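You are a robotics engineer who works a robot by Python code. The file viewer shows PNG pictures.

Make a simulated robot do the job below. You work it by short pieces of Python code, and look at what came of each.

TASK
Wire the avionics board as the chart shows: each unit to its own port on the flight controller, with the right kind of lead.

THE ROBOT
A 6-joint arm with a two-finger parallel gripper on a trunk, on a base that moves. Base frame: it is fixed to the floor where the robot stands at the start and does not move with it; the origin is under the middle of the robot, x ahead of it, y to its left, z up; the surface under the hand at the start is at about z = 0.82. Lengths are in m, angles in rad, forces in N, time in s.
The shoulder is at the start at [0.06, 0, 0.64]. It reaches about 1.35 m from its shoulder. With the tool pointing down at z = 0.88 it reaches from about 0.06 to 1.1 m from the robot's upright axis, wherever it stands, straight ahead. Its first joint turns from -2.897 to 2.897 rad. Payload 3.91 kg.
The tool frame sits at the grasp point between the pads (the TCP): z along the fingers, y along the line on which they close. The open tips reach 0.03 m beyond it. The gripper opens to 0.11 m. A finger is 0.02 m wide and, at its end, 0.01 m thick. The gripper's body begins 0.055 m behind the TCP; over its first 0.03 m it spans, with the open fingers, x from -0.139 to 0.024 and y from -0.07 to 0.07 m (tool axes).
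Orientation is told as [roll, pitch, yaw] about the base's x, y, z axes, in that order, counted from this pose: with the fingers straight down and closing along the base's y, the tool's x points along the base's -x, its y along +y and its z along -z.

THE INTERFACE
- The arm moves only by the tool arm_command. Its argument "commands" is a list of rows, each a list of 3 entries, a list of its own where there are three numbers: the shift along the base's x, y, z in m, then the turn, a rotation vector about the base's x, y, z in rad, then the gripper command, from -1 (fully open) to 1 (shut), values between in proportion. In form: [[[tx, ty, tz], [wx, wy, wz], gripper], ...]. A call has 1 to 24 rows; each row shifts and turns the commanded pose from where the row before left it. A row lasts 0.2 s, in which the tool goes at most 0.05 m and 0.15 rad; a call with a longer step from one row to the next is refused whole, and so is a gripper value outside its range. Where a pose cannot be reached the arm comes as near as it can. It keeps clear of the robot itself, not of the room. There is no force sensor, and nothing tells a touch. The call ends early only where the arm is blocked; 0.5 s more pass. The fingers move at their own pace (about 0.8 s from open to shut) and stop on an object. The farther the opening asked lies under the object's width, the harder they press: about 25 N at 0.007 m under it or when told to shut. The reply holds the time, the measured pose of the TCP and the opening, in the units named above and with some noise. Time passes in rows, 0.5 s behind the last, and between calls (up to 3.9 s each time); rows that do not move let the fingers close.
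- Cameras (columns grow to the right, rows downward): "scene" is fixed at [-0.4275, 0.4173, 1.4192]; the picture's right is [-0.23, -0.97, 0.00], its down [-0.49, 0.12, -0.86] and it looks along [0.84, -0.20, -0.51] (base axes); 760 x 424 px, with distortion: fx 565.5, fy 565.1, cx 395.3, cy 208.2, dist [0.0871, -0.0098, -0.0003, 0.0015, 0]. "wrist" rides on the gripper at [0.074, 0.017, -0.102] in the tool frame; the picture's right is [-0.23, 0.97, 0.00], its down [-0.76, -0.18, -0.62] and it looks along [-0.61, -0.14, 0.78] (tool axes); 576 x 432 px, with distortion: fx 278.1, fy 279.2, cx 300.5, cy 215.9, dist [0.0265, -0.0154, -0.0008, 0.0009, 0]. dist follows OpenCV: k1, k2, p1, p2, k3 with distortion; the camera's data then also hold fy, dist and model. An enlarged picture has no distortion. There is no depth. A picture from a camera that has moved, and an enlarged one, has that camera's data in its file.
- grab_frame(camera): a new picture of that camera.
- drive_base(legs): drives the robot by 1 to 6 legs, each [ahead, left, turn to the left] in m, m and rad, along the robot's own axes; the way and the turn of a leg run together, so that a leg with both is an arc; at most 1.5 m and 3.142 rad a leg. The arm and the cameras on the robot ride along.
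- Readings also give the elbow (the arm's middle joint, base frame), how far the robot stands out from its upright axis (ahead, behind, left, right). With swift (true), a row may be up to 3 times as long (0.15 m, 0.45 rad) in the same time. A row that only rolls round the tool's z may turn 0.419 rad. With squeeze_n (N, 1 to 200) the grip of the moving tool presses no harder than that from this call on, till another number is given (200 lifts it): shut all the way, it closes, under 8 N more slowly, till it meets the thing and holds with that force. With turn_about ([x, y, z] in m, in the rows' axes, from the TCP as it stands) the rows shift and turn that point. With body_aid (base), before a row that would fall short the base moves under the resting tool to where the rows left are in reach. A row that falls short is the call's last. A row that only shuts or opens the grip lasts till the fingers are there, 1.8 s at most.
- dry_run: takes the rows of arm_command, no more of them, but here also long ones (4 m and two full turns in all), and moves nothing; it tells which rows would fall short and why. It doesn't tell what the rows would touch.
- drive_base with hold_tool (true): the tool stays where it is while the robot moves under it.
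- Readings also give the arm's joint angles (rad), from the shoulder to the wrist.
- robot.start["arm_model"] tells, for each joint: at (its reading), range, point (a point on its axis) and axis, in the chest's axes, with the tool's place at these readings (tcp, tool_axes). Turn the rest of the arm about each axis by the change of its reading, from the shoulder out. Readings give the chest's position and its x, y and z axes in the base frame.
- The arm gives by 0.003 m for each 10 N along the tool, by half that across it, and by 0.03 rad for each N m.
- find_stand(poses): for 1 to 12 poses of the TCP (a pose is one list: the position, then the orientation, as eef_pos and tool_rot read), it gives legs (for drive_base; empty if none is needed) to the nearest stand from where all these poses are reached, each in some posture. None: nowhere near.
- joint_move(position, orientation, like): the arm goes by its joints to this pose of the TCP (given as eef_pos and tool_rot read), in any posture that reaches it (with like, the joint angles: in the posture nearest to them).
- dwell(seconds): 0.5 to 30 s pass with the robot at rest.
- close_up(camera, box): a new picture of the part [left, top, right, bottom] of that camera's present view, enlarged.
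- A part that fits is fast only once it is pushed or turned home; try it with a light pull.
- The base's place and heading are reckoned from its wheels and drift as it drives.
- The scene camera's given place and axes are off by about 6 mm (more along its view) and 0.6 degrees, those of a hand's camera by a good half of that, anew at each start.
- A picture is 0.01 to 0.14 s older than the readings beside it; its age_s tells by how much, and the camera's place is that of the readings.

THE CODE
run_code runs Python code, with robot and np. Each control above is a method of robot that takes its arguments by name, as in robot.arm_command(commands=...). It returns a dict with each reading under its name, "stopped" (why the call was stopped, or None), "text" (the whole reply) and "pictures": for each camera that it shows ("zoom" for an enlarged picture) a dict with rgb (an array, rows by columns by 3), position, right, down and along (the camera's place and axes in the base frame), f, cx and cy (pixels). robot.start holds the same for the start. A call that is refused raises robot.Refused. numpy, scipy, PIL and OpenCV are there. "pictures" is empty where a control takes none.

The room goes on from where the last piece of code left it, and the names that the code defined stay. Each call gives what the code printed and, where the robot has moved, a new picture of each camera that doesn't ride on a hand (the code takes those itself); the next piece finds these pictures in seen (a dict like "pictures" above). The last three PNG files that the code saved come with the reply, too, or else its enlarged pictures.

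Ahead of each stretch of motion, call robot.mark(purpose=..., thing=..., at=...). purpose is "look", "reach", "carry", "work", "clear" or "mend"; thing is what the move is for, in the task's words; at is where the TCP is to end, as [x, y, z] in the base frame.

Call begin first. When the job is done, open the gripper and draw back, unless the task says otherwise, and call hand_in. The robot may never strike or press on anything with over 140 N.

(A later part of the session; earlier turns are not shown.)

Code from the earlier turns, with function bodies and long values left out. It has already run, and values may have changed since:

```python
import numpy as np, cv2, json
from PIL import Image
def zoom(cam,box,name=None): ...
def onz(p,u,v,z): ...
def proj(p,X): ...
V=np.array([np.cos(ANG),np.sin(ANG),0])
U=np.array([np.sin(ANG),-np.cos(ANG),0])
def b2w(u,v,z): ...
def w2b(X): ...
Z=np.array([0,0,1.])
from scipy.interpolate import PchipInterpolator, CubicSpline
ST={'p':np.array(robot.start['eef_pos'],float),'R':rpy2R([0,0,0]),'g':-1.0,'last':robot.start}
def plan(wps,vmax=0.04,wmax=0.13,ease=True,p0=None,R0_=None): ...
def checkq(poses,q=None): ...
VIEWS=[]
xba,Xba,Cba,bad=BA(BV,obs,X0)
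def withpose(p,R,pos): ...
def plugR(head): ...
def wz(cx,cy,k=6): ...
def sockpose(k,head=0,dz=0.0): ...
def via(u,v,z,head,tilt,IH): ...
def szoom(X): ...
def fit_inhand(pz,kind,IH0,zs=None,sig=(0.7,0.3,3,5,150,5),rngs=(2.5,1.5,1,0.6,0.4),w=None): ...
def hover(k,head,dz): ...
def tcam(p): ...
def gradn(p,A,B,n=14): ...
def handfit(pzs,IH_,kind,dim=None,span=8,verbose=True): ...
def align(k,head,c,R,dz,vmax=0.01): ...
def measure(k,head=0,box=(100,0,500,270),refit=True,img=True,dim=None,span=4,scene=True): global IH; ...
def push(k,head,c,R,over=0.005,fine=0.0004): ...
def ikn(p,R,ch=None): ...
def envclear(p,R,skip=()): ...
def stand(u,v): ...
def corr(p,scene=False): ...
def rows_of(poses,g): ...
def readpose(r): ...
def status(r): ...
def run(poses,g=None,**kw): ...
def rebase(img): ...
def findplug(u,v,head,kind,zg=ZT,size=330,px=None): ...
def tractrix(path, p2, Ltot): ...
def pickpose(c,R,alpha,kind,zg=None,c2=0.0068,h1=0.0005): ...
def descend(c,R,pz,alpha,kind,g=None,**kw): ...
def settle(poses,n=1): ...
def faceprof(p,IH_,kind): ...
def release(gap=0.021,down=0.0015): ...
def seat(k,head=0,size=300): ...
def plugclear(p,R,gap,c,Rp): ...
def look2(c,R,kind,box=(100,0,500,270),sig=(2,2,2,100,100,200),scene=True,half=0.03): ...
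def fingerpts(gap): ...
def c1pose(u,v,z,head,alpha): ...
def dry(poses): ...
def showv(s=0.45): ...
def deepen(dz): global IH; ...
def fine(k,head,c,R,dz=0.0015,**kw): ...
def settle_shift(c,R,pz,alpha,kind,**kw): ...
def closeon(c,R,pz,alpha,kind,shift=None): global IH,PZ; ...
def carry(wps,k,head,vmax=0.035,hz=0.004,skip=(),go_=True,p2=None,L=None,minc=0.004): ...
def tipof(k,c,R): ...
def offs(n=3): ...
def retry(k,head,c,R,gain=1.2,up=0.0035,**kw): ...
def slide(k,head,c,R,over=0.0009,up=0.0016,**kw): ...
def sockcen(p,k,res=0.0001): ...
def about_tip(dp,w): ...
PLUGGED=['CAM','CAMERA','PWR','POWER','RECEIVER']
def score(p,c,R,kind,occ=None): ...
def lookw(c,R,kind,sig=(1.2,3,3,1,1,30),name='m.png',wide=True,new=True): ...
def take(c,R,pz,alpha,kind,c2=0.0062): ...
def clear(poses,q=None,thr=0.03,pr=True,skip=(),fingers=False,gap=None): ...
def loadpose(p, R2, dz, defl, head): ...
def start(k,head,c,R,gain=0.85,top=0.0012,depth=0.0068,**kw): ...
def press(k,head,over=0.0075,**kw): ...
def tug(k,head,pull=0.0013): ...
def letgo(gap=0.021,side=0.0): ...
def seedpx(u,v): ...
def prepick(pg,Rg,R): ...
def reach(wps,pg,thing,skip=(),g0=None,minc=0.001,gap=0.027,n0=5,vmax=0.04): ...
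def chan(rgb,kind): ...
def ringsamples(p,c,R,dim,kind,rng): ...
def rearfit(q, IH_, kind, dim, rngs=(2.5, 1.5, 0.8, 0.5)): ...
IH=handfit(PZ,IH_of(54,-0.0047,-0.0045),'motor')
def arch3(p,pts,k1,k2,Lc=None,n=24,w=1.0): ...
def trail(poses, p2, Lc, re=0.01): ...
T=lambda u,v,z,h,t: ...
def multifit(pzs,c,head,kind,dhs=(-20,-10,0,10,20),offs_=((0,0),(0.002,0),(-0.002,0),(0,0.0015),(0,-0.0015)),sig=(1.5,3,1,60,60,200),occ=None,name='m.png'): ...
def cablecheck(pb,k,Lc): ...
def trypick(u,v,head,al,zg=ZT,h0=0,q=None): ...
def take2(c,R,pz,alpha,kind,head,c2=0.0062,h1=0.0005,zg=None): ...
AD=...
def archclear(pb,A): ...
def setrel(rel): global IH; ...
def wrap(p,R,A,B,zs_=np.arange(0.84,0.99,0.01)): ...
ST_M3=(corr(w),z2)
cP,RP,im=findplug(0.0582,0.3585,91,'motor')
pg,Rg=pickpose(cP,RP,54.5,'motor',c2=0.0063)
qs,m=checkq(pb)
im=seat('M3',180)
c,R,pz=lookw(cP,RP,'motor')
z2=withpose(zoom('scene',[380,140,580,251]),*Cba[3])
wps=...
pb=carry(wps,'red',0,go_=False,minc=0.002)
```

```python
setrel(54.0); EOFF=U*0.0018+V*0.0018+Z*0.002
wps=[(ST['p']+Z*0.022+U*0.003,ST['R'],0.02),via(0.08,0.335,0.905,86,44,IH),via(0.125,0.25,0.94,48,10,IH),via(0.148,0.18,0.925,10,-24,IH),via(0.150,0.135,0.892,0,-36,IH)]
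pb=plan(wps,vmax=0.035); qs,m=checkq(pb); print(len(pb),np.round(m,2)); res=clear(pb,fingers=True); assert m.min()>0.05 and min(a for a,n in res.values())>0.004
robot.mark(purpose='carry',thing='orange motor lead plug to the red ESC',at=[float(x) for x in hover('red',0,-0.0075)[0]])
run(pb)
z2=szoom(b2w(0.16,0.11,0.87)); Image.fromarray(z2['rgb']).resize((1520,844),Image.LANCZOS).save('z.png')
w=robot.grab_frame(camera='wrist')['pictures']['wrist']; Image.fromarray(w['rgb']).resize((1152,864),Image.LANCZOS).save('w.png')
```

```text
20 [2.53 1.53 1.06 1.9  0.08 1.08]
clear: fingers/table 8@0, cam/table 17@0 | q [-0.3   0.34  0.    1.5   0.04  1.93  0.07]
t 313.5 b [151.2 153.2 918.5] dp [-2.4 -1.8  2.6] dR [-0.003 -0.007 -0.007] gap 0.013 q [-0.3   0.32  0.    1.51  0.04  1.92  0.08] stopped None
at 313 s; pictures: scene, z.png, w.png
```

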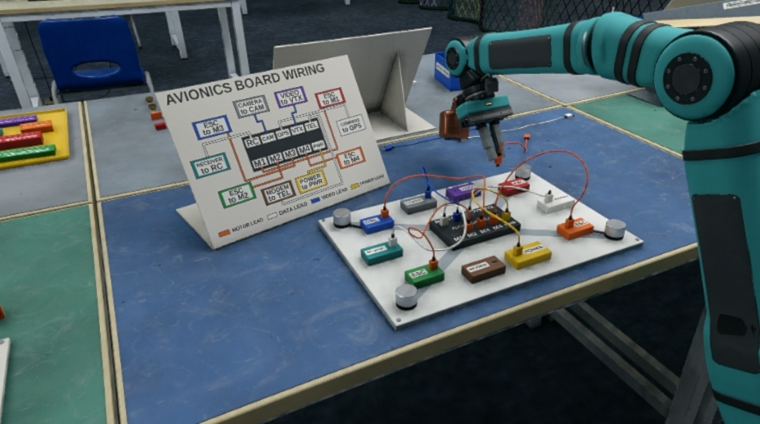

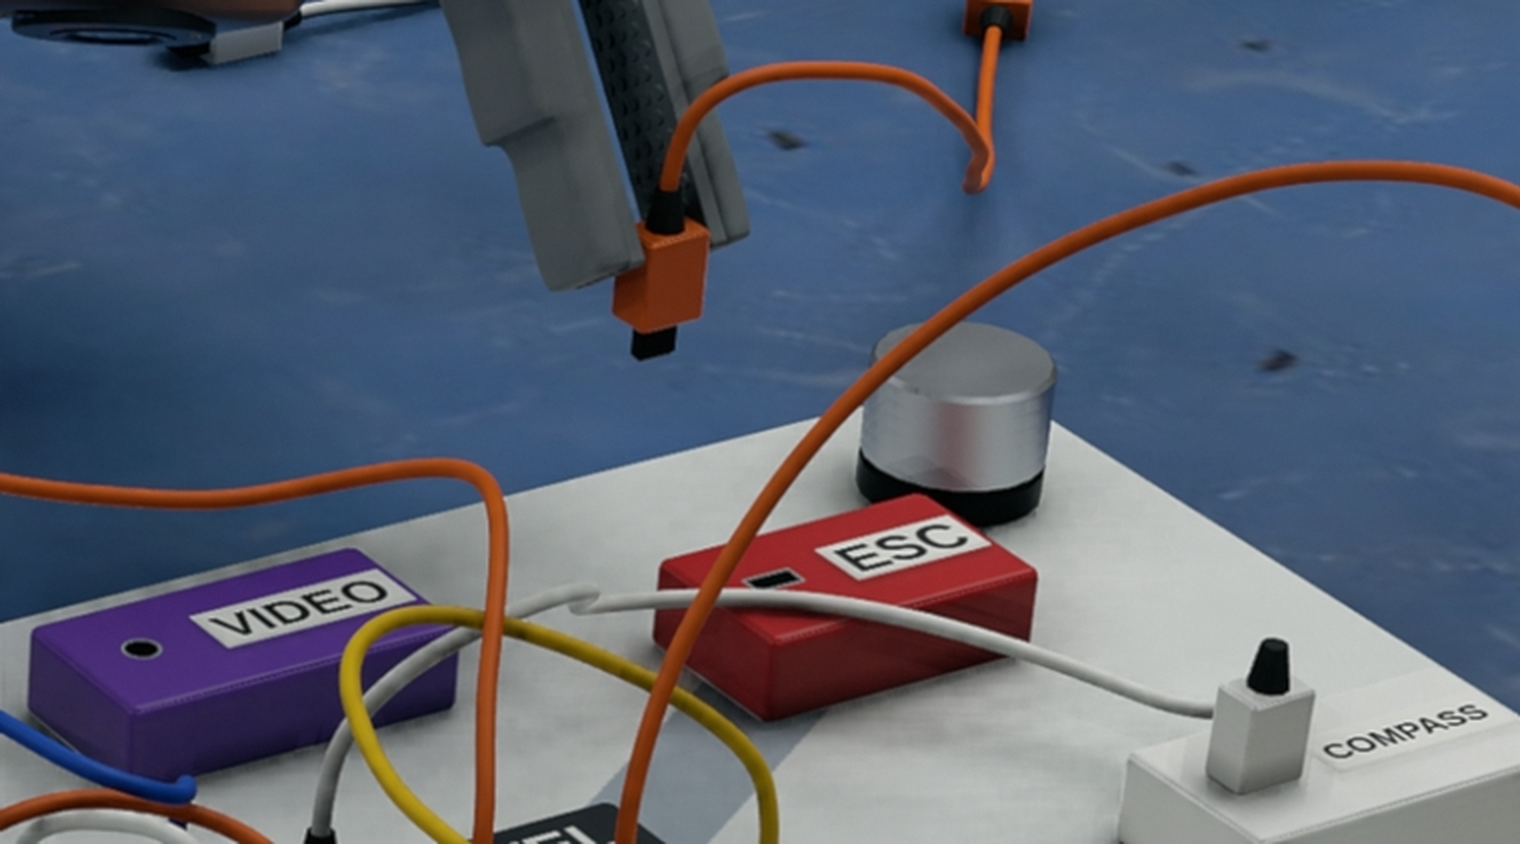

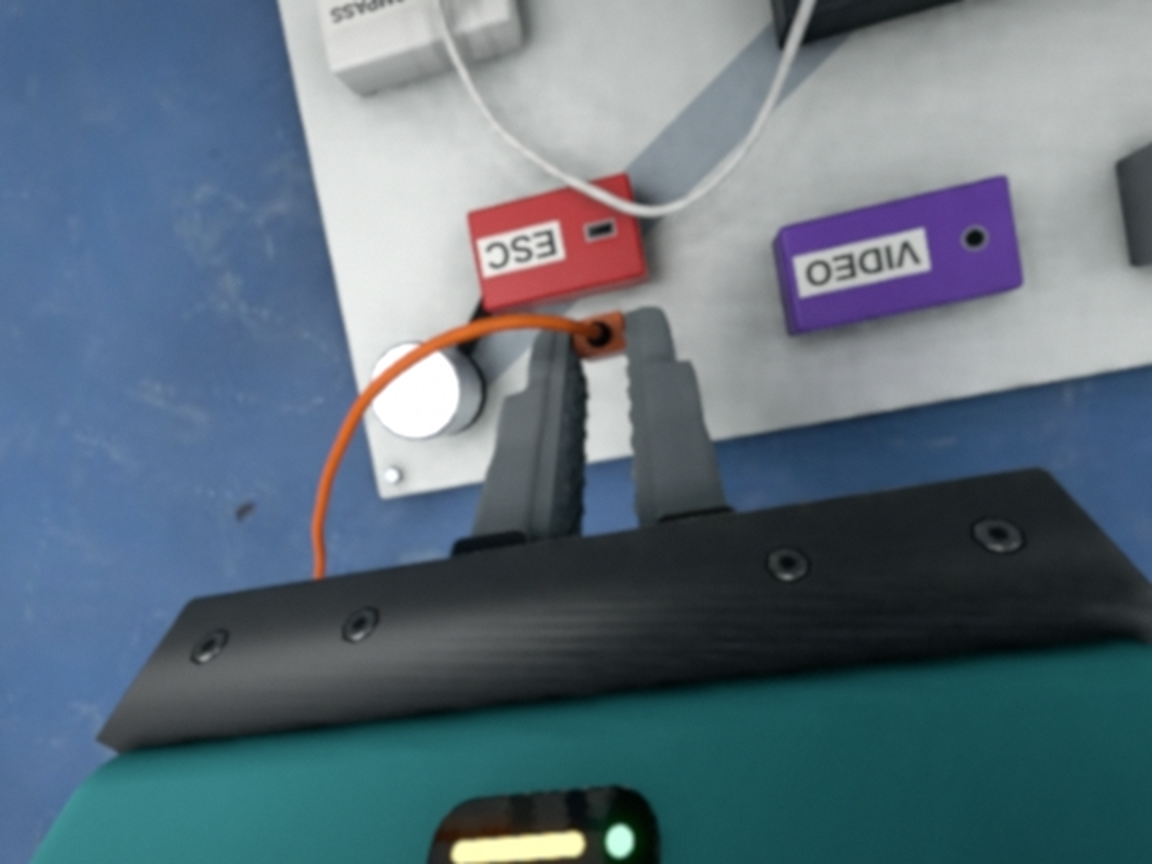

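```python
def stereo(w,wpts,s,spts,zr=(0.825,1.02)):
    from scipy.spatial import cKDTree
    spts=np.array(spts,float); L=np.r_[0,np.cumsum(np.linalg.norm(np.diff(spts,axis=0),axis=1))]; T_=cKDTree(PchipInterpolator(L/L[-1],spts)(np.linspace(0,1,800))); out=[]
    for x,y in wpts:
        X=np.array([onz(w,x,y,z) for z in np.arange(zr[0],zr[1],0.001)]); dd=T_.query(proj(s,X))[0]; i=dd.argmin(); out.append(X[i]); print(np.round(w2b(X[i])*1e3).astype(int).tolist(),round(dd[i],1),end='; ')
    print(); return np.array(out)
AW=stereo(corr(w),np.array([(445,30),(490,115),(545,165),(600,195),(650,212),(700,192),(750,135),(785,65),(805,10)])/2,z2,np.array([(1210,710),(1140,695),(1020,650),(900,615),(780,598),(680,598),(600,604),(578,603),(592,592),(560,596),(480,628),(410,670),(350,725),(322,790)])/2)
pb=carry([],'red',0,minc=0.002,vmax=0.02)
c,R=measure('red',0); offs(1)
```

```text
[190, 16, 853] 10.6; [181, 44, 847] 1.1; [165, 67, 850] 0.7; [148, 82, 852] 0.5; [133, 91, 851] 1.0; [116, 90, 855] 0.3; [100, 81, 865] 0.3; [89, 68, 873] 0.2; [83, 58, 878] 0.5; 
5 [2.55 1.74 0.93 2.82 0.09 2.93]
clear: fingers/red 12@4 | q [-0.31  0.27  0.    1.64  0.05  1.86  0.07]
seated: copper/table 23, body/motor3 53
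t 315.0 b [149.6 110.3 894.3] dp [-2.4 -1.3  2.5] dR [-0.002 -0.007 -0.007] gap 0.013 q [-0.31  0.26  0.    1.64  0.04  1.85  0.08] stopped None
loc n 40 med 0.082 inl 0.93 dx [ 2.25 -0.66 -1.91  5.02  5.16  4.8 ] sd [0.09 0.11 0.13 1.16 1.55 0.48]
ring n 31 med 0.05 dr -0.03 rel cands [(np.float64(53.8), 1.01), (np.float64(51.8), 0.86), (np.float64(57.8), 0.13), (np.float64(57.3), 0.12)]
C1 in plug axes (mm) [-5.5  -0.12 -4.63] tilt 53.8 y-axis [-0.  1. -0.]
tip-socket (u,v,z) mm [-1.09 -1.75  3.28] rot err mrad (u,v,z) [4. 3. 0.]
 off [0.75 0.07 1.27] [0.1 2.8 0.1]
at 315 s; pictures: scene, m.png
```

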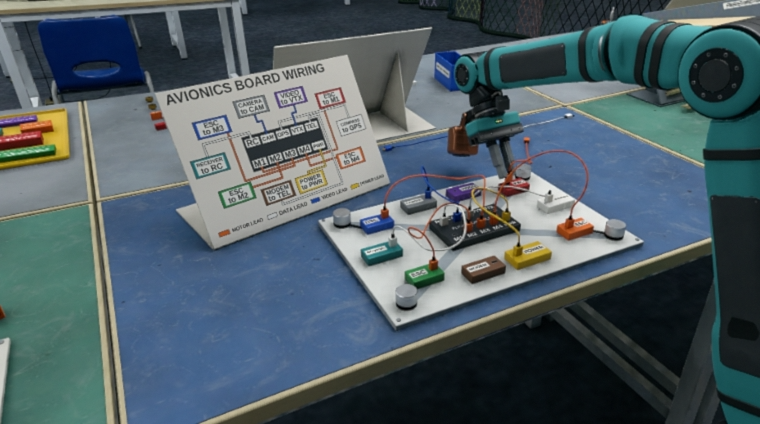

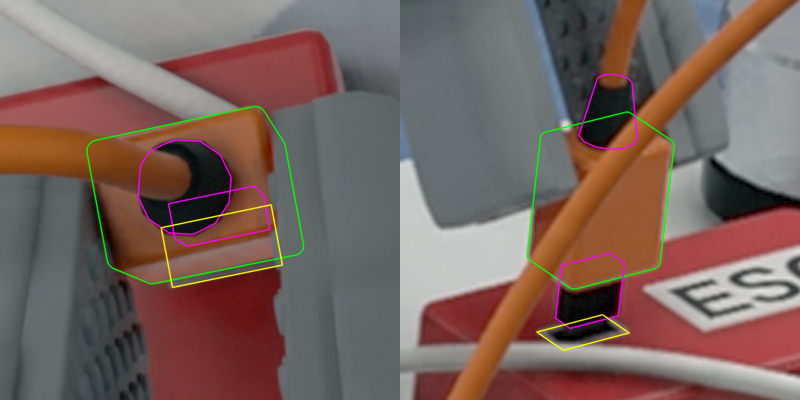

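```python
c,R=start('red',0,c,R,gain=0.95)
if tipof('red',c,R)[2]<-1.5: c,R=press('red',0,over=0.0085)
```

```text
t 316.5 b [150.7 112.  885.6] dp [-1.5 -1.2  3.7] dR [-0.002  0.005 -0.004] gap 0.013 q [-0.31  0.27  0.    1.65  0.04  1.84  0.08] stopped None
loc n 37 med 0.098 inl 1.00 dx [ 1.56 -0.81  0.26  5.7   5.37  3.88] sd [0.08 0.1  0.13 1.11 1.53 0.5 ]
ring n 31 med 0.04 dr -0.04 rel cands [(np.float64(54.5), 0.75), (np.float64(51.7), 0.46)]
C1 in plug axes (mm) [-5.46 -0.12 -4.68] tilt 54.5 y-axis [-0.  1. -0.]
tip-socket (u,v,z) mm [ 0.28  0.28 -5.14] rot err mrad (u,v,z) [-15.   3.  -0.]
 off [1.09 1.34 3.01] [-11.8   6.3  -0.1]
t 317.4 b [150.9 112.5 882.7] dp [ 0.1 -1.   9.9] dR [-0.002  0.001 -0.003] gap 0.013 q [-0.31  0.27  0.    1.66  0.04  1.83  0.08] stopped None
loc n 33 med 0.068 inl 0.88 dx [ 1.86  0.57 -0.25  1.56  1.97  5.53] sd [0.09 0.13 0.13 1.91 2.18 0.51]
ring n 31 med 0.05 dr -0.04 rel cands [(np.float64(54.5), 1.31), (np.float64(56.2), 0.58), (np.float64(57.5), 0.5), (np.float64(51.4), 0.14)]
C1 in plug axes (mm) [-5.45 -0.1  -4.64] tilt 54.5 y-axis [ 0.  1. -0.]
tip-socket (u,v,z) mm [ 0.17 -0.01 -7.94] rot err mrad (u,v,z) [ 1. -2.  1.]
 off [0.95 1.79 9.46] [-6.5  0.6  1.5]
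at 317 s; pictures: scene, m.png
```

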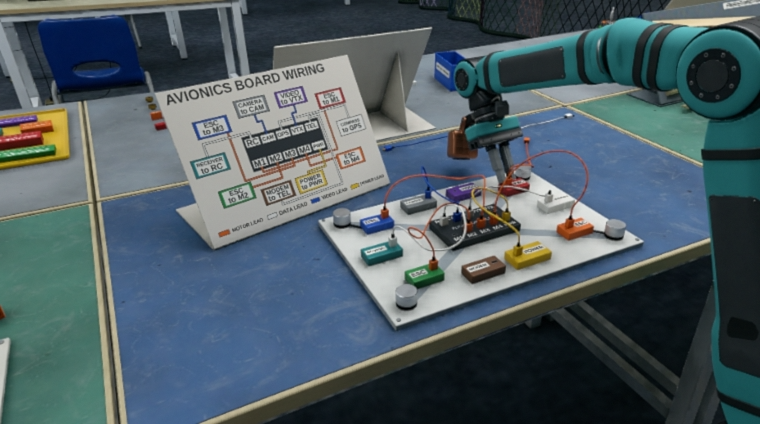

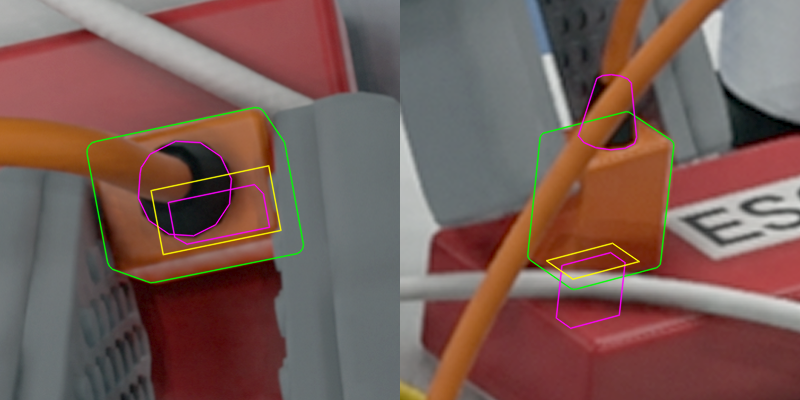

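```python
c,R=tug('red',0)
assert tipof('red',c,R)[2]<-7.0
PLUGGED.append('red'); letgo(0.021)
cP,RP,im=findplug(0,0,-38,'motor',px=(526,142)); Image.fromarray(im).save('m.png')
z2=szoom(cP); Image.fromarray(z2['rgb']).resize((1520,844),Image.LANCZOS).save('z.png')
for hh in (-25,-35,-45):
    pg,Rg=pickpose(cP,plugR(hh),54.8,'motor',c2=0.0063); print(hh,envclear(pg,Rg))
```

```text
t 318.1 b [149.8 112.7 882.4] dp [-2.4 -0.5  0.6] dR [ 0.003 -0.003 -0.003] gap 0.013 q [-0.3   0.27  0.    1.65  0.04  1.84  0.07] stopped None
loc n 11 med 0.063 inl 1.00 dx [ 1.68 -0.28  0.56  0.06 -0.08  4.27] sd [0.12 0.17 0.21 2.97 3.   1.28]
C1 in plug axes (mm) [-5.45 -0.1  -4.64] tilt 54.5 y-axis [-0.  1. -0.]
tip-socket (u,v,z) mm [ 0.18  0.06 -7.85] rot err mrad (u,v,z) [-12.   0.   2.]
rose 0.09
 off [0.98 0.25 0.04] [3.5 2.8 2.1]
t 319.0 b [150.1 113.  882. ] dp [-1.7 -0.6  1.5] dR [ 0.001 -0.005 -0.003] gap 0.0209 q [-0.3   0.27  0.    1.65  0.04  1.84  0.07] stopped None
fit n [78] [23] med 0.085 inl 0.83 dx [ 10.6   -1.56   0.    -0.02   0.11 -15.09] sd [0.14 0.05 0.01 1.   1.   6.1 ] dr -0.04 
motor [376.  311.7 824.5] [-38.9   0.   -0. ]
-25 cam/table 8, cam/board 10
-35 cam/board 3, cam/table 8
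-45 cam/table 8, cam/board 20
at 319 s; pictures: scene, m.png, z.png
```

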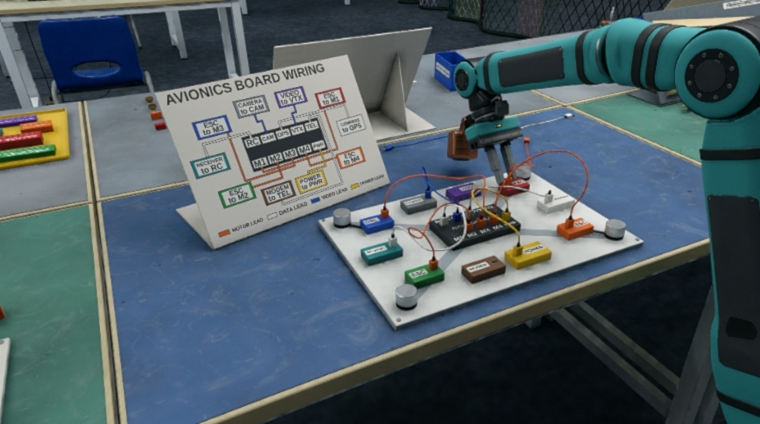

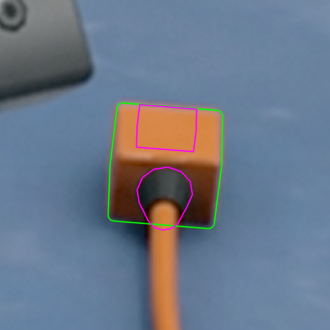

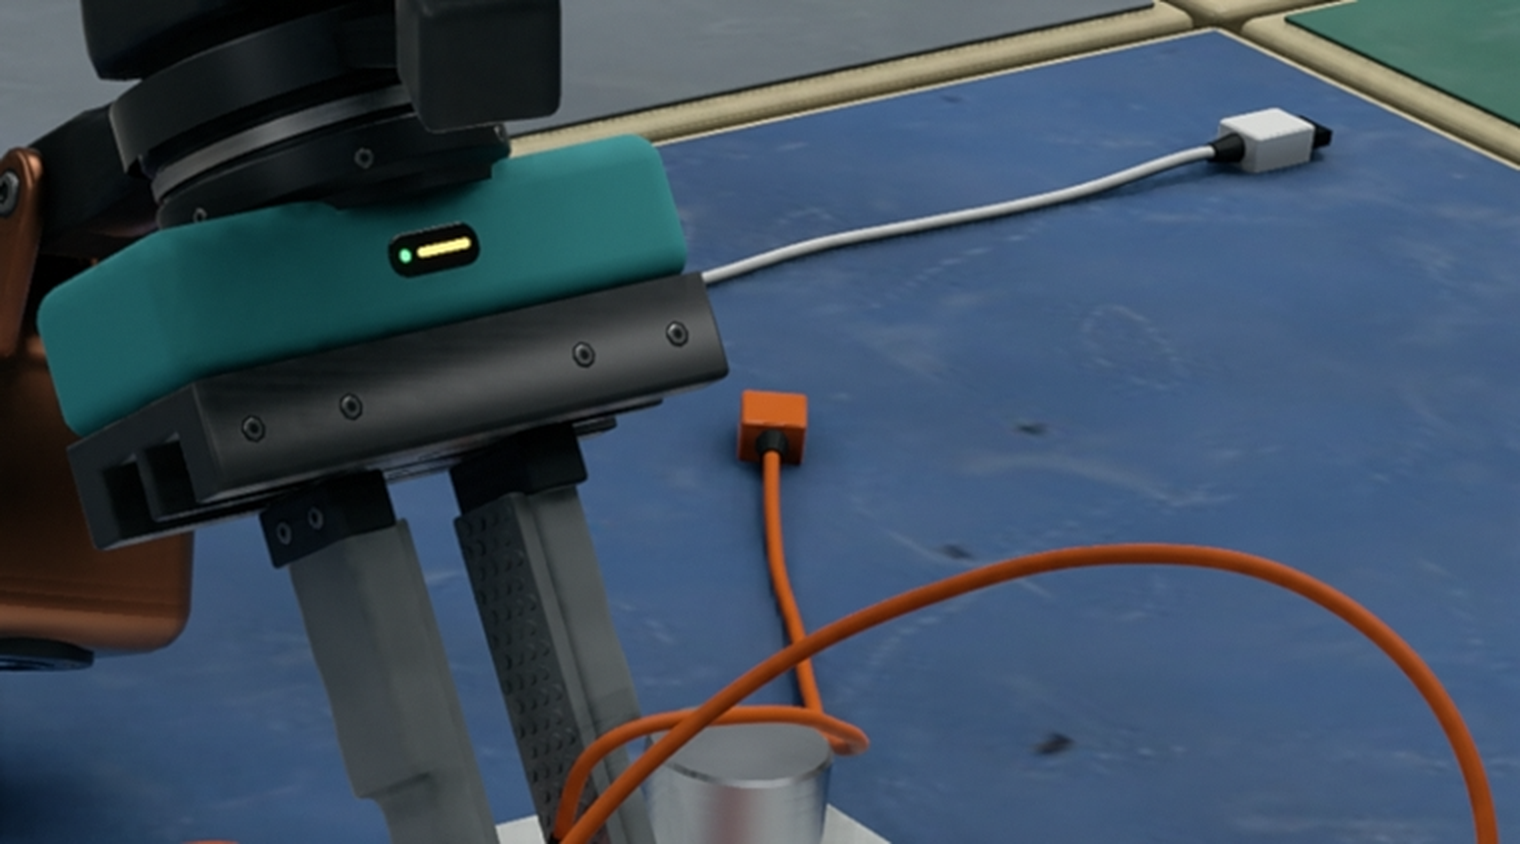

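```python
EOFF=U*0.0012+V*0.0003+Z*0.0016; Rh=plugR(-52)
pg,Rg=pickpose(cP,Rh,54.8,'motor',c2=0.0063)
wps=[(ST['p']-ST['R'][:,2]*0.04,ST['R'],0.02),T(0.175,0.175,0.975,-8,-20),T(0.27,0.245,0.975,-30,17),T(0.338,0.282,0.92,-48,46)]+prepick(pg,Rg,Rh)
r=reach(wps,pg,'other plug of the red ESC lead',skip=('plug_red',))
im=seat('red',0); Image.fromarray(im).save('z.png')
c,R,pz=lookw(cP,RP,'motor',sig=(1.2,3,3,1,1,100))
```

```text
20 [2.55 1.63 0.74 1.67 0.11 1.32]
clear: fingers/red 10@0, fingers/table 15@19, cam/table 23@19, fingers/board 27@0, copper/table 29@0 | q [-0.21  0.25  0.    1.83 -1.19  0.75  1.68]
t 323.3 b [352.8 290.1 862.8] dp [-2.3 -2.3  2.9] dR [-0.    -0.004  0.003] gap 0.027 q [-0.21  0.24  0.    1.83 -1.19  0.75  1.68] stopped None
red face height -0.44 [0.21 0.  ]
scores [np.int64(112), np.int64(28), np.int64(112), np.int64(113), np.int64(30), np.int64(113), np.int64(24), np.int64(24), np.int64(25)] plug [379.5 311.8 824.4] [-39.   0.   0.]
C1 in plug axes (mm) [-12.65   3.78  13.94] tilt 54.3 y-axis [0.223 0.975 0.001]
at 323 s; pictures: scene, z.png, m.png
```

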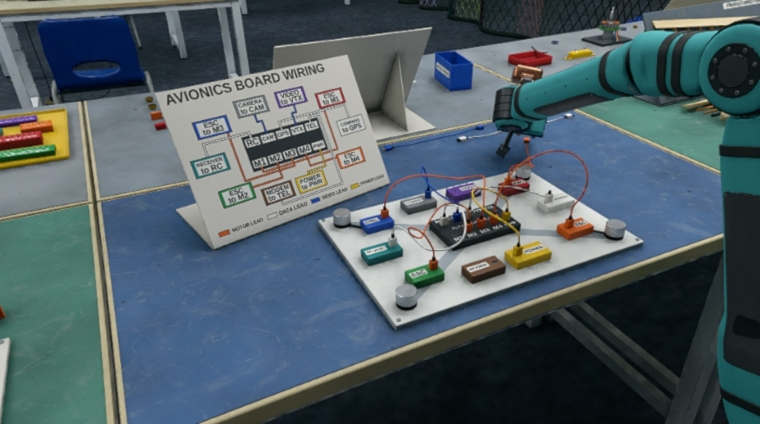

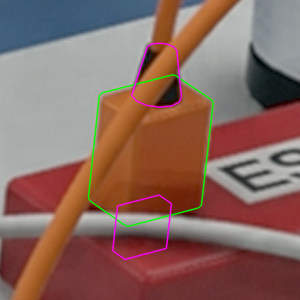

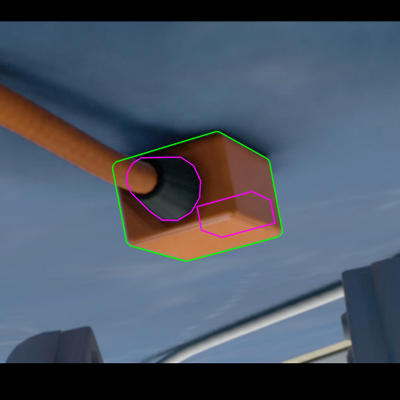

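```python
take2(c,R,pz,54.8,'motor',-52); print(IH[0]*1e3)
w3,s3=ST_M3
print('white RC'); AR=stereo(w3,np.array([(375,152),(352,175),(338,230),(325,320),(310,420),(303,500),(300,560),(250,558),(190,510),(130,420)])/2,s3,np.array([(646,552),(652,505),(700,494),(760,510),(795,565),(805,650),(790,740),(740,795),(650,828),(570,838),(490,815),(410,740),(340,680),(295,657),(262,680)])/2,zr=(0.835,0.95))
print('orange C'); AC=stereo(w3,np.array([(460,240),(430,200),(390,170),(345,162),(300,185),(272,235),(250,320),(150,405)])/2,s3,np.array([(830,603),(828,550),(795,500),(730,480),(660,487),(600,520),(545,595),(490,700),(470,742)])/2,zr=(0.86,0.97))
print('blue CAM'); AB=stereo(w3,np.array([(440,132),(410,175),(370,205),(335,195),(305,140),(275,50)])/2,s3,np.array([(745,520),(750,485),(758,474),(700,455),(620,400),(550,325),(510,260),(487,192)])/2,zr=(0.88,0.98))
z2=withpose(zoom('scene',[360,140,560,251]),*Cba[3]); Image.fromarray(z2['rgb']).resize((1520,844),Image.LANCZOS).save('z.png')
```

```text
t 324.1 b [359.5 293.5 845.5] dp [-3.2 -2.4  3.9] dR [-0.005 -0.009  0.001] gap 0.0272 q [-0.2   0.25  0.    1.85 -1.23  0.73  1.72] stopped None
scores [np.int64(107), np.int64(107), np.int64(105), np.int64(107), np.int64(107)] plug [378.9 311.5 824.7] [-39.5  -0.   -0. ]
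C1 in plug axes (mm) [-6.46  0.23 -4.33] tilt 54.4 y-axis [ 0.215  0.977 -0.   ]
shift [ 1.5  0.3 -0.1]
t 325.1 b [358.8 295.7 845.7] dp [-2.7 -1.5  4.2] dR [-0.005 -0.004 -0.002] gap 0.0131 q [-0.2   0.26  0.    1.84 -1.22  0.73  1.72] stopped None
ring n 21 med 0.05 dr 0.11 rel cands [(np.float64(54.4), 1.44), (np.float64(48.6), 1.29), (np.float64(49.8), 1.28), (np.float64(49.6), 1.28)]
C1 in plug axes (mm) [-5.3  -0.18 -4.6 ] tilt 54.4 y-axis [-0.  1. -0.]
[ 3.18060403  0.17823279 31.63469442]
white RC
[-48, 17, 891] 0.3; [-58, 13, 888] 0.1; [-56, -10, 907] 0.8; [-59, -36, 918] 0.9; [-68, -62, 921] 0.7; [-78, -83, 917] 0.4; [-90, -101, 907] 0.3; [-124, -102, 888] 0.4; [-148, -82, 883] 1.3; [-101, -55, 939] 0.1; 
orange C
[-26, -16, 892] 0.2; [-31, -4, 898] 0.4; [-41, 6, 899] 0.3; [-55, 12, 898] 0.2; [-76, 14, 889] 0.1; [-72, -9, 913] 0.2; [-122, -17, 865] 0.2; [-131, -46, 905] 0.2; 
blue CAM
[-26, 16, 893] 0.1; [-34, 2, 901] 0.4; [-44, -7, 910] 0.7; [-51, -3, 913] 0.5; [-57, 13, 913] 1.1; [-58, 36, 915] 0.7;
at 325 s; pictures: scene, m.png, z.png
```

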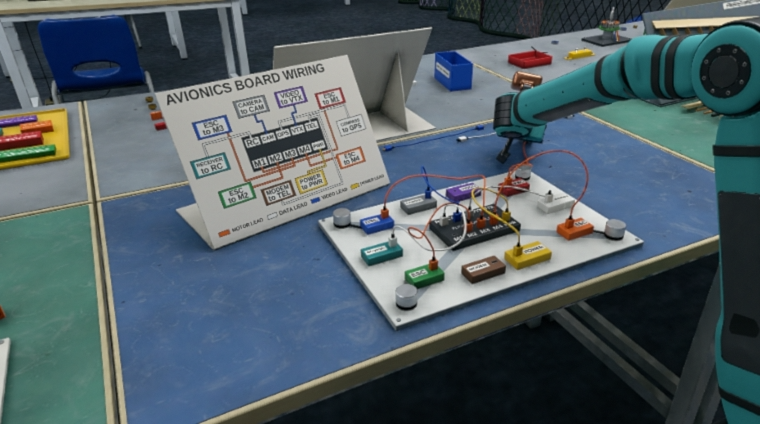

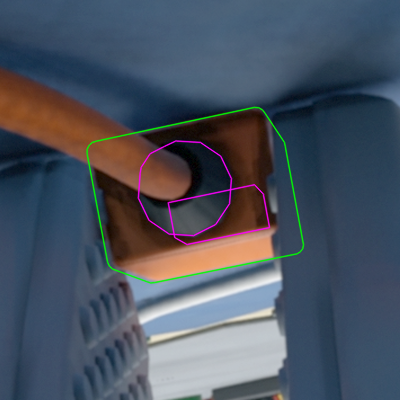

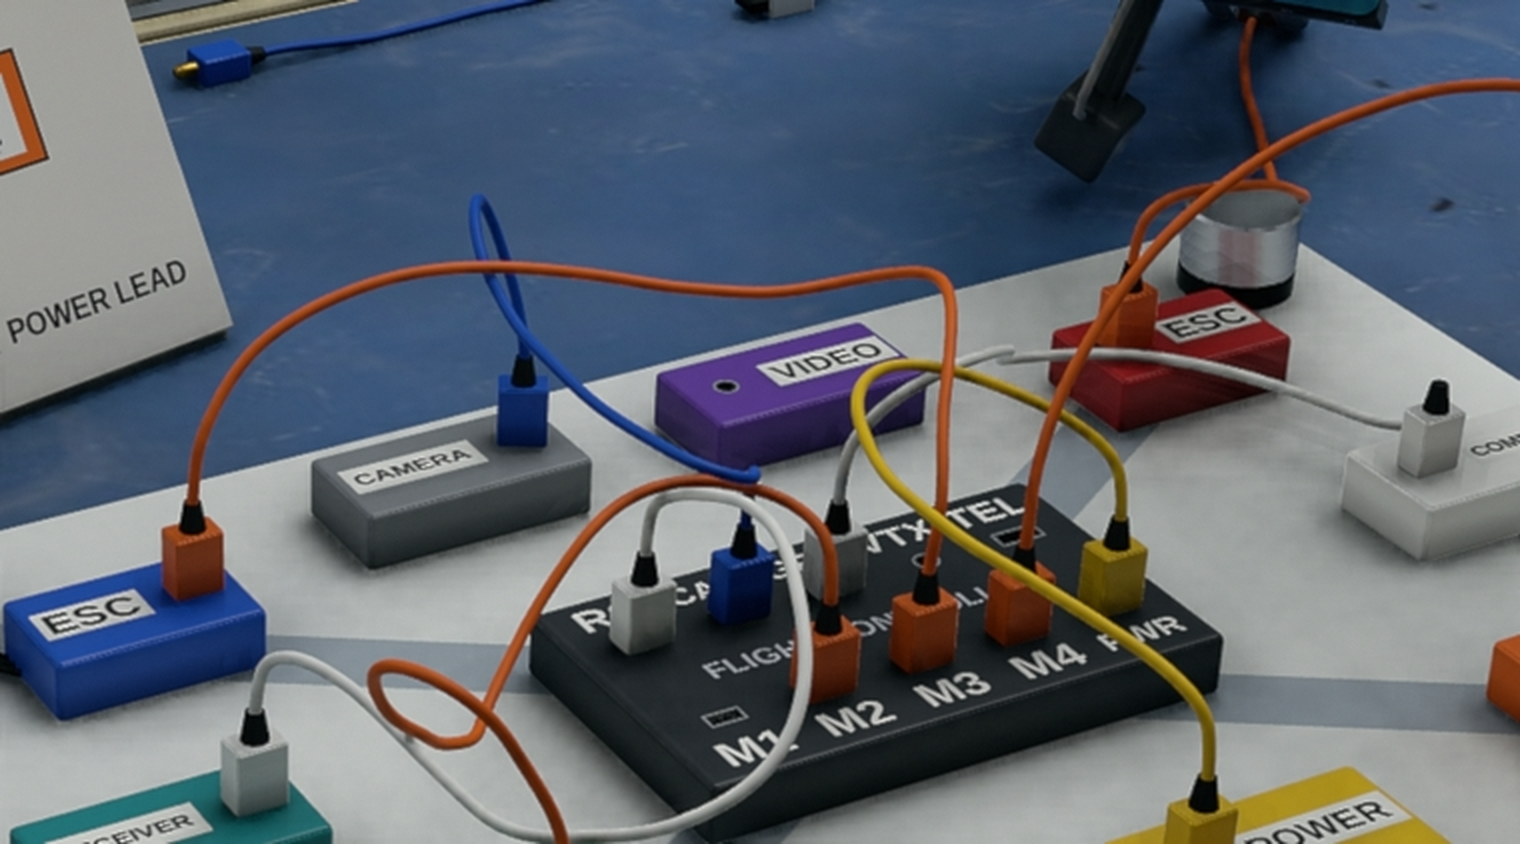

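```python
wps=[(ST['p']+Z*0.022-U*0.003-V*0.003,ST['R'],0.02),via(0.352,0.287,0.93,-48,47,IH),via(0.27,0.215,1.06,-25,40,IH),via(0.17,0.135,1.135,35,33,IH),via(0.075,0.055,1.13,105,20,IH),via(-0.005,-0.025,1.07,160,-5,IH),via(-0.038,-0.056,0.985,180,-30,IH),via(-0.040,-0.055,0.895,180,-35.6,IH)]
pb=plan(wps,vmax=0.035); qs,m=checkq(pb); print(len(pb),np.round(m,2)); res=clear(pb,fingers=True); mx=cablecheck(pb,'red',0.343); print(archclear(pb,AD),archclear(pb,AR[:9]))
assert mx<0.34 and m.min()>0.05 and min(a for a,n in res.values())>0.004
robot.mark(purpose='carry',thing='orange motor lead plug to M1',at=[float(x) for x in hover('M1',180,-0.0075)[0]])
run(pb)
z2=withpose(zoom('scene',[360,140,560,251]),*Cba[3]); Image.fromarray(z2['rgb']).resize((1520,844),Image.LANCZOS).save('z.png')
w=robot.grab_frame(camera='wrist')['pictures']['wrist']; Image.fromarray(w['rgb']).resize((1152,864),Image.LANCZOS).save('w.png')
```

```text
43 [1.96 1.14 0.35 1.67 0.25 0.62]
clear: fingers/table 7@0, cam/table 15@0 | q [-0.91 -0.32  0.    2.22 -0.53  0.81 -2.19]
cable use max 312 of 343 [312, 271, 252, 269, 283, 280, 283, 291, 295, 299, 276]
{} {'fingers': (np.float64(0.0062), 41)}
t 334.7 b [-36.7 -80.1 921. ] dp [-3.1 -4.3  2.1] dR [ 0.003  0.011 -0.007] gap 0.0131 q [-0.9  -0.33  0.    2.22 -0.51  0.82 -2.2 ] stopped None
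at 335 s; pictures: scene, z.png, w.png
```

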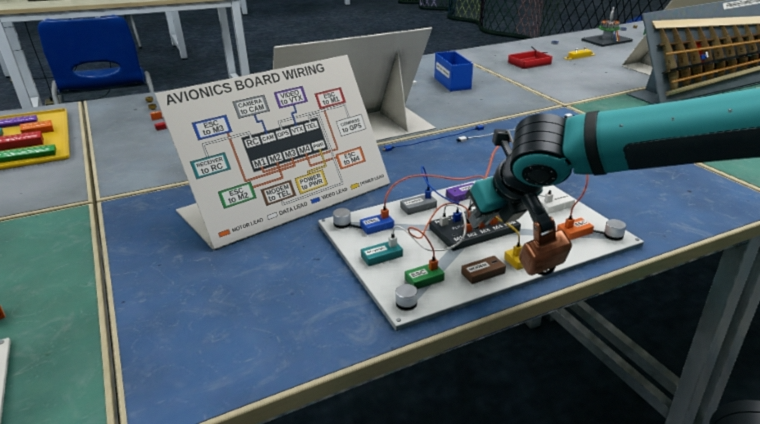

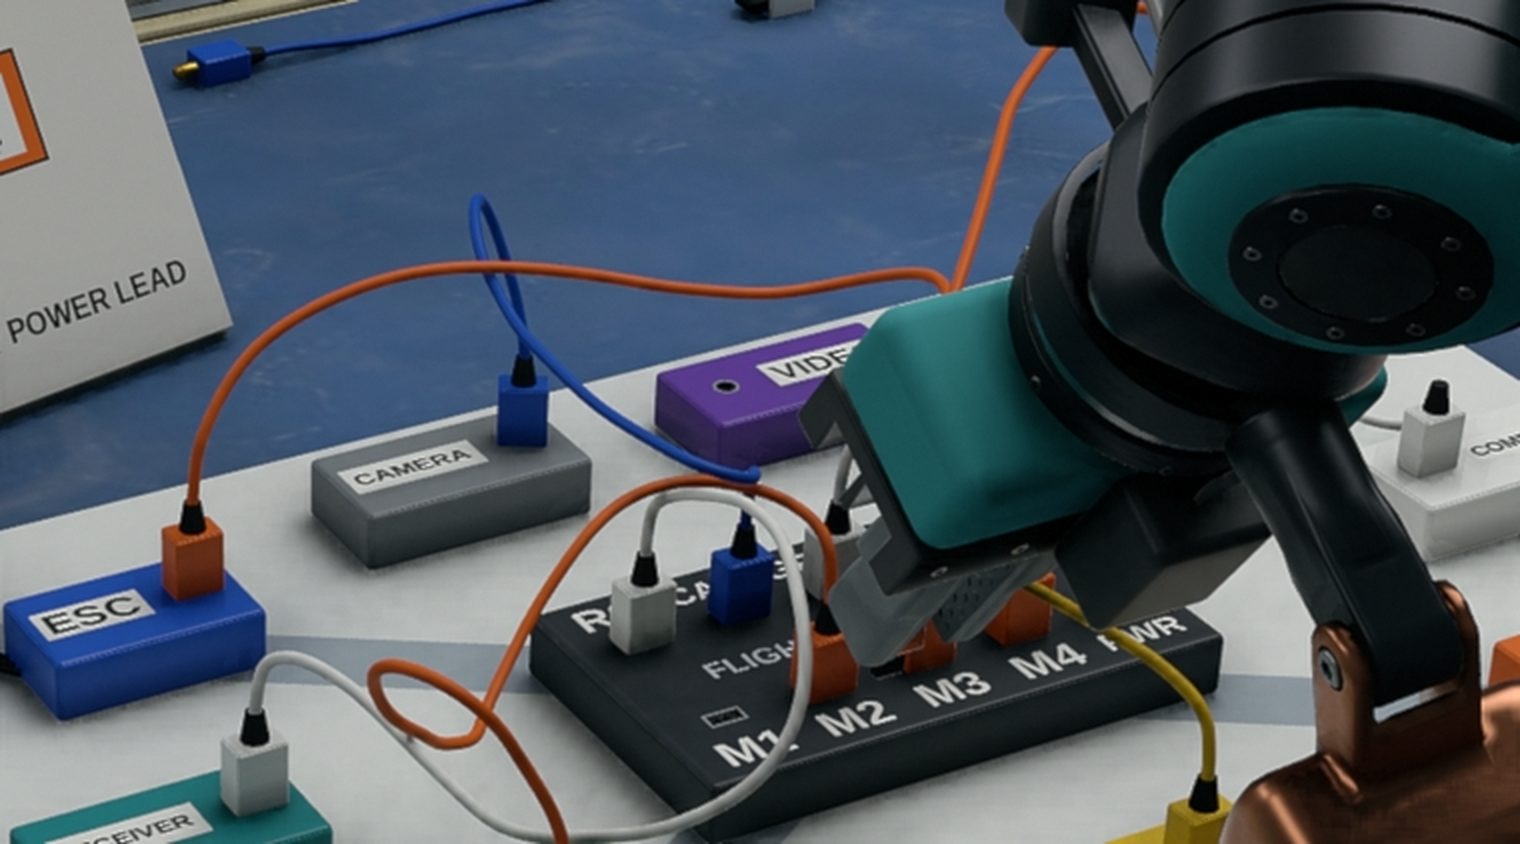

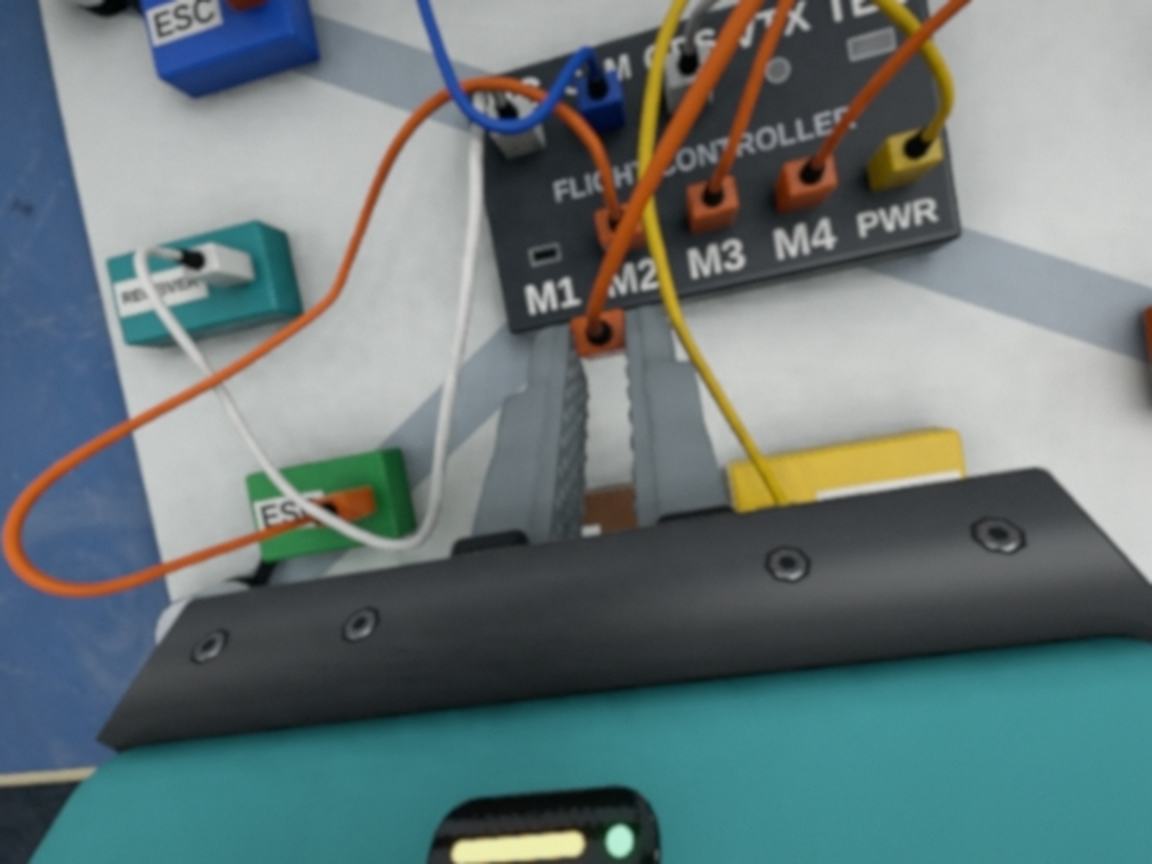

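```python
EOFF=U*0.0018-V*0.002+Z*0.0019
pb=carry([via(-0.057,-0.048,0.885,180,-35.6,IH)],'M1',180,minc=0.001,vmax=0.015)
c,R=measure('M1',180); offs(1)
w=robot.grab_frame(camera='wrist')['pictures']['wrist']; Image.fromarray(w['rgb']).resize((1152,864),Image.LANCZOS).save('w.png')
```

```text
6 [1.93 1.16 0.35 2.31 1.21 0.83]
clear: fingers/plug_M2 6@5, fingers/FC 12@5, copper/MODEM 18@5, copper/board 22@5, fingers/plug_RC 29@5, fingers/plug_CAM 30@5 | q [-0.89 -0.24  0.    2.2  -0.55  0.74 -2.16]
seated: copper/MODEM 11, copper/board 13
t 336.5 b [-55.5 -42.6 895.1] dp [-2.4 -2.5  3.2] dR [ 0.003  0.011 -0.004] gap 0.0131 q [-0.88 -0.24  0.    2.2  -0.53  0.75 -2.17] stopped None
loc n 82 med 0.059 inl 0.95 dx [-0.43 -1.02 -0.34  1.85  0.34  2.16] sd [0.09 0.06 0.17 0.76 1.86 0.46]
ring n 30 med 0.05 dr -0.08 rel cands [(np.float64(53.5), 1.54), (np.float64(51.0), 0.19), (np.float64(50.7), 0.19), (np.float64(50.5), 0.18)]
C1 in plug axes (mm) [-5.33 -0.28 -4.31] tilt 53.5 y-axis [-0.  1. -0.]
tip-socket (u,v,z) mm [ 1.78 -0.39  4.52] rot err mrad (u,v,z) [-25.   6.   2.]
 off [ 3.49 -2.29  2.34] [-9.7  6.2  1.7]
at 337 s; pictures: scene, m.png, w.png
```

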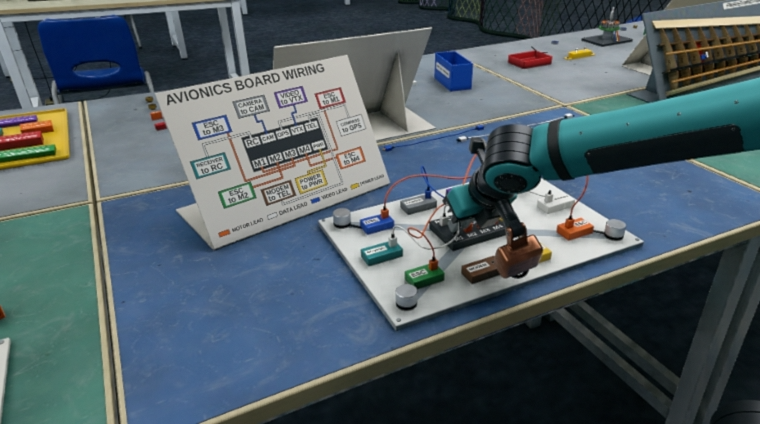

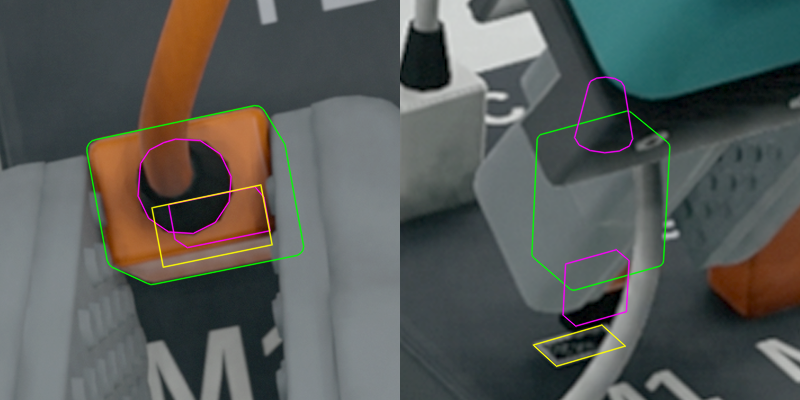

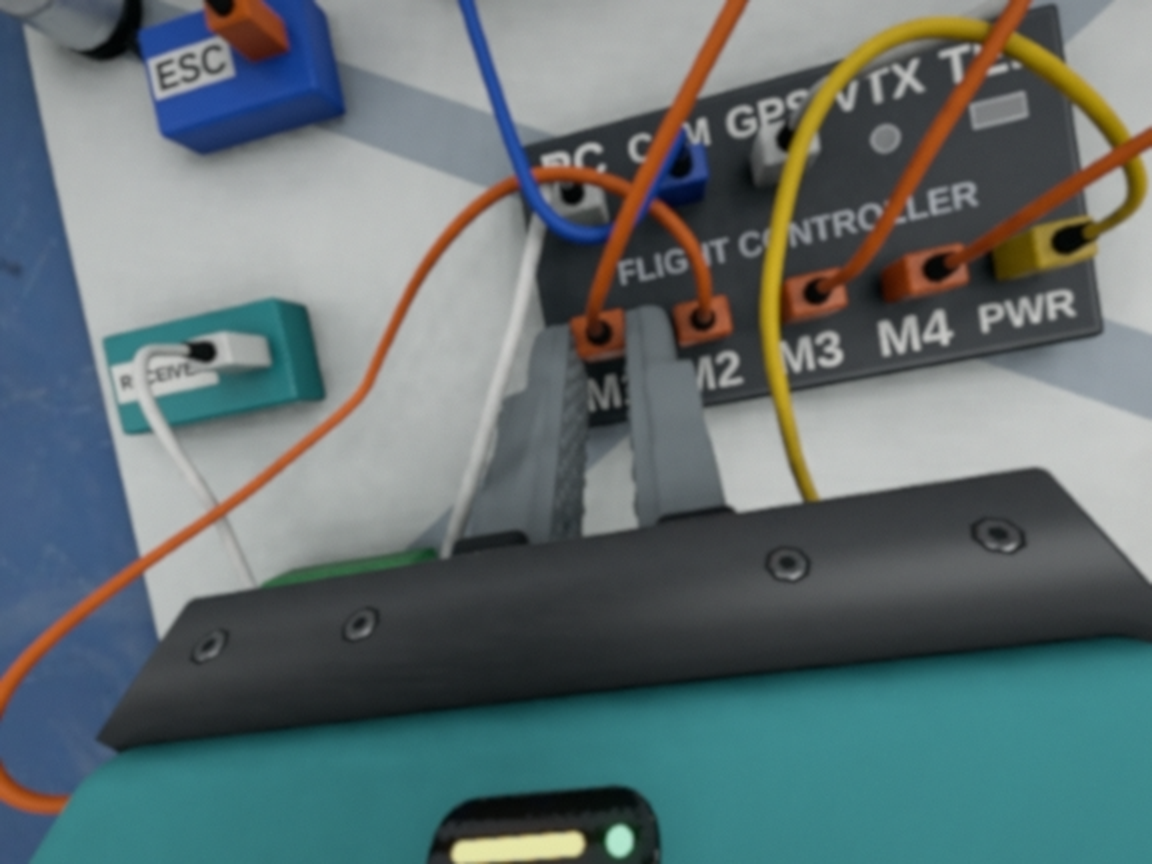

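```python
L_=VIEWS[-1]['L']; cs,Rs=sockpose('M3',180); pM3=withpose(wz(*proj(withpose(VIEWS[-1]['base'],*L_),cs)[0],6),*L_)
c,R=deepen(0.0005)
c,R=start('M1',180,c,R,gain=0.9)
if tipof('M1',c,R)[2]<-1.5: c,R=press('M1',180,over=0.0088)
```

```text
t 338.0 b [-57.  -42.3 885.4] dp [-2.4 -2.8  4.7] dR [ 0.     0.004 -0.01 ] gap 0.013 q [-0.9  -0.24  0.    2.22 -0.59  0.73 -2.11] stopped None
loc n 80 med 0.041 inl 0.99 dx [-0.12  0.92 -0.69  2.08  1.43  3.6 ] sd [0.07 0.06 0.17 0.92 1.71 0.53]
ring n 30 med 0.05 dr -0.06 rel cands [(np.float64(53.5), 1.7), (np.float64(55.7), 0.25), (np.float64(55.4), 0.25), (np.float64(50.6), 0.04)]
C1 in plug axes (mm) [-5.82 -0.22 -4.24] tilt 53.5 y-axis [-0.  1. -0.]
tip-socket (u,v,z) mm [ 0.06 -0.12 -4.84] rot err mrad (u,v,z) [-4. -3. -5.]
 off [ 3.39 -3.04  4.32] [-4.   3.  -3.1]
t 339.0 b [-57.4 -42.8 882.7] dp [-4.2 -2.9 11.3] dR [ 0.008 -0.013 -0.008] gap 0.0131 q [-0.9  -0.23  0.    2.22 -0.6   0.72 -2.1 ] stopped None
loc n 77 med 0.040 inl 0.99 dx [-0.37 -0.98  1.56  0.05  1.88  1.82] sd [0.07 0.06 0.17 1.06 1.75 0.57]
ring n 30 med 0.05 dr -0.05 rel cands [(np.float64(53.0), 1.32), (np.float64(50.3), 0.03), (np.float64(49.9), 0.03), (np.float64(50.9), 0.03)]
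C1 in plug axes (mm) [-5.83 -0.07 -4.16] tilt 53.0 y-axis [-0.  1. -0.]
tip-socket (u,v,z) mm [-0.18  0.01 -7.91] rot err mrad (u,v,z) [-5.  0. -4.]
 off [ 3.31 -3.64 10.91] [14.2  6.  -2.1]
at 339 s; pictures: scene, m.png
```

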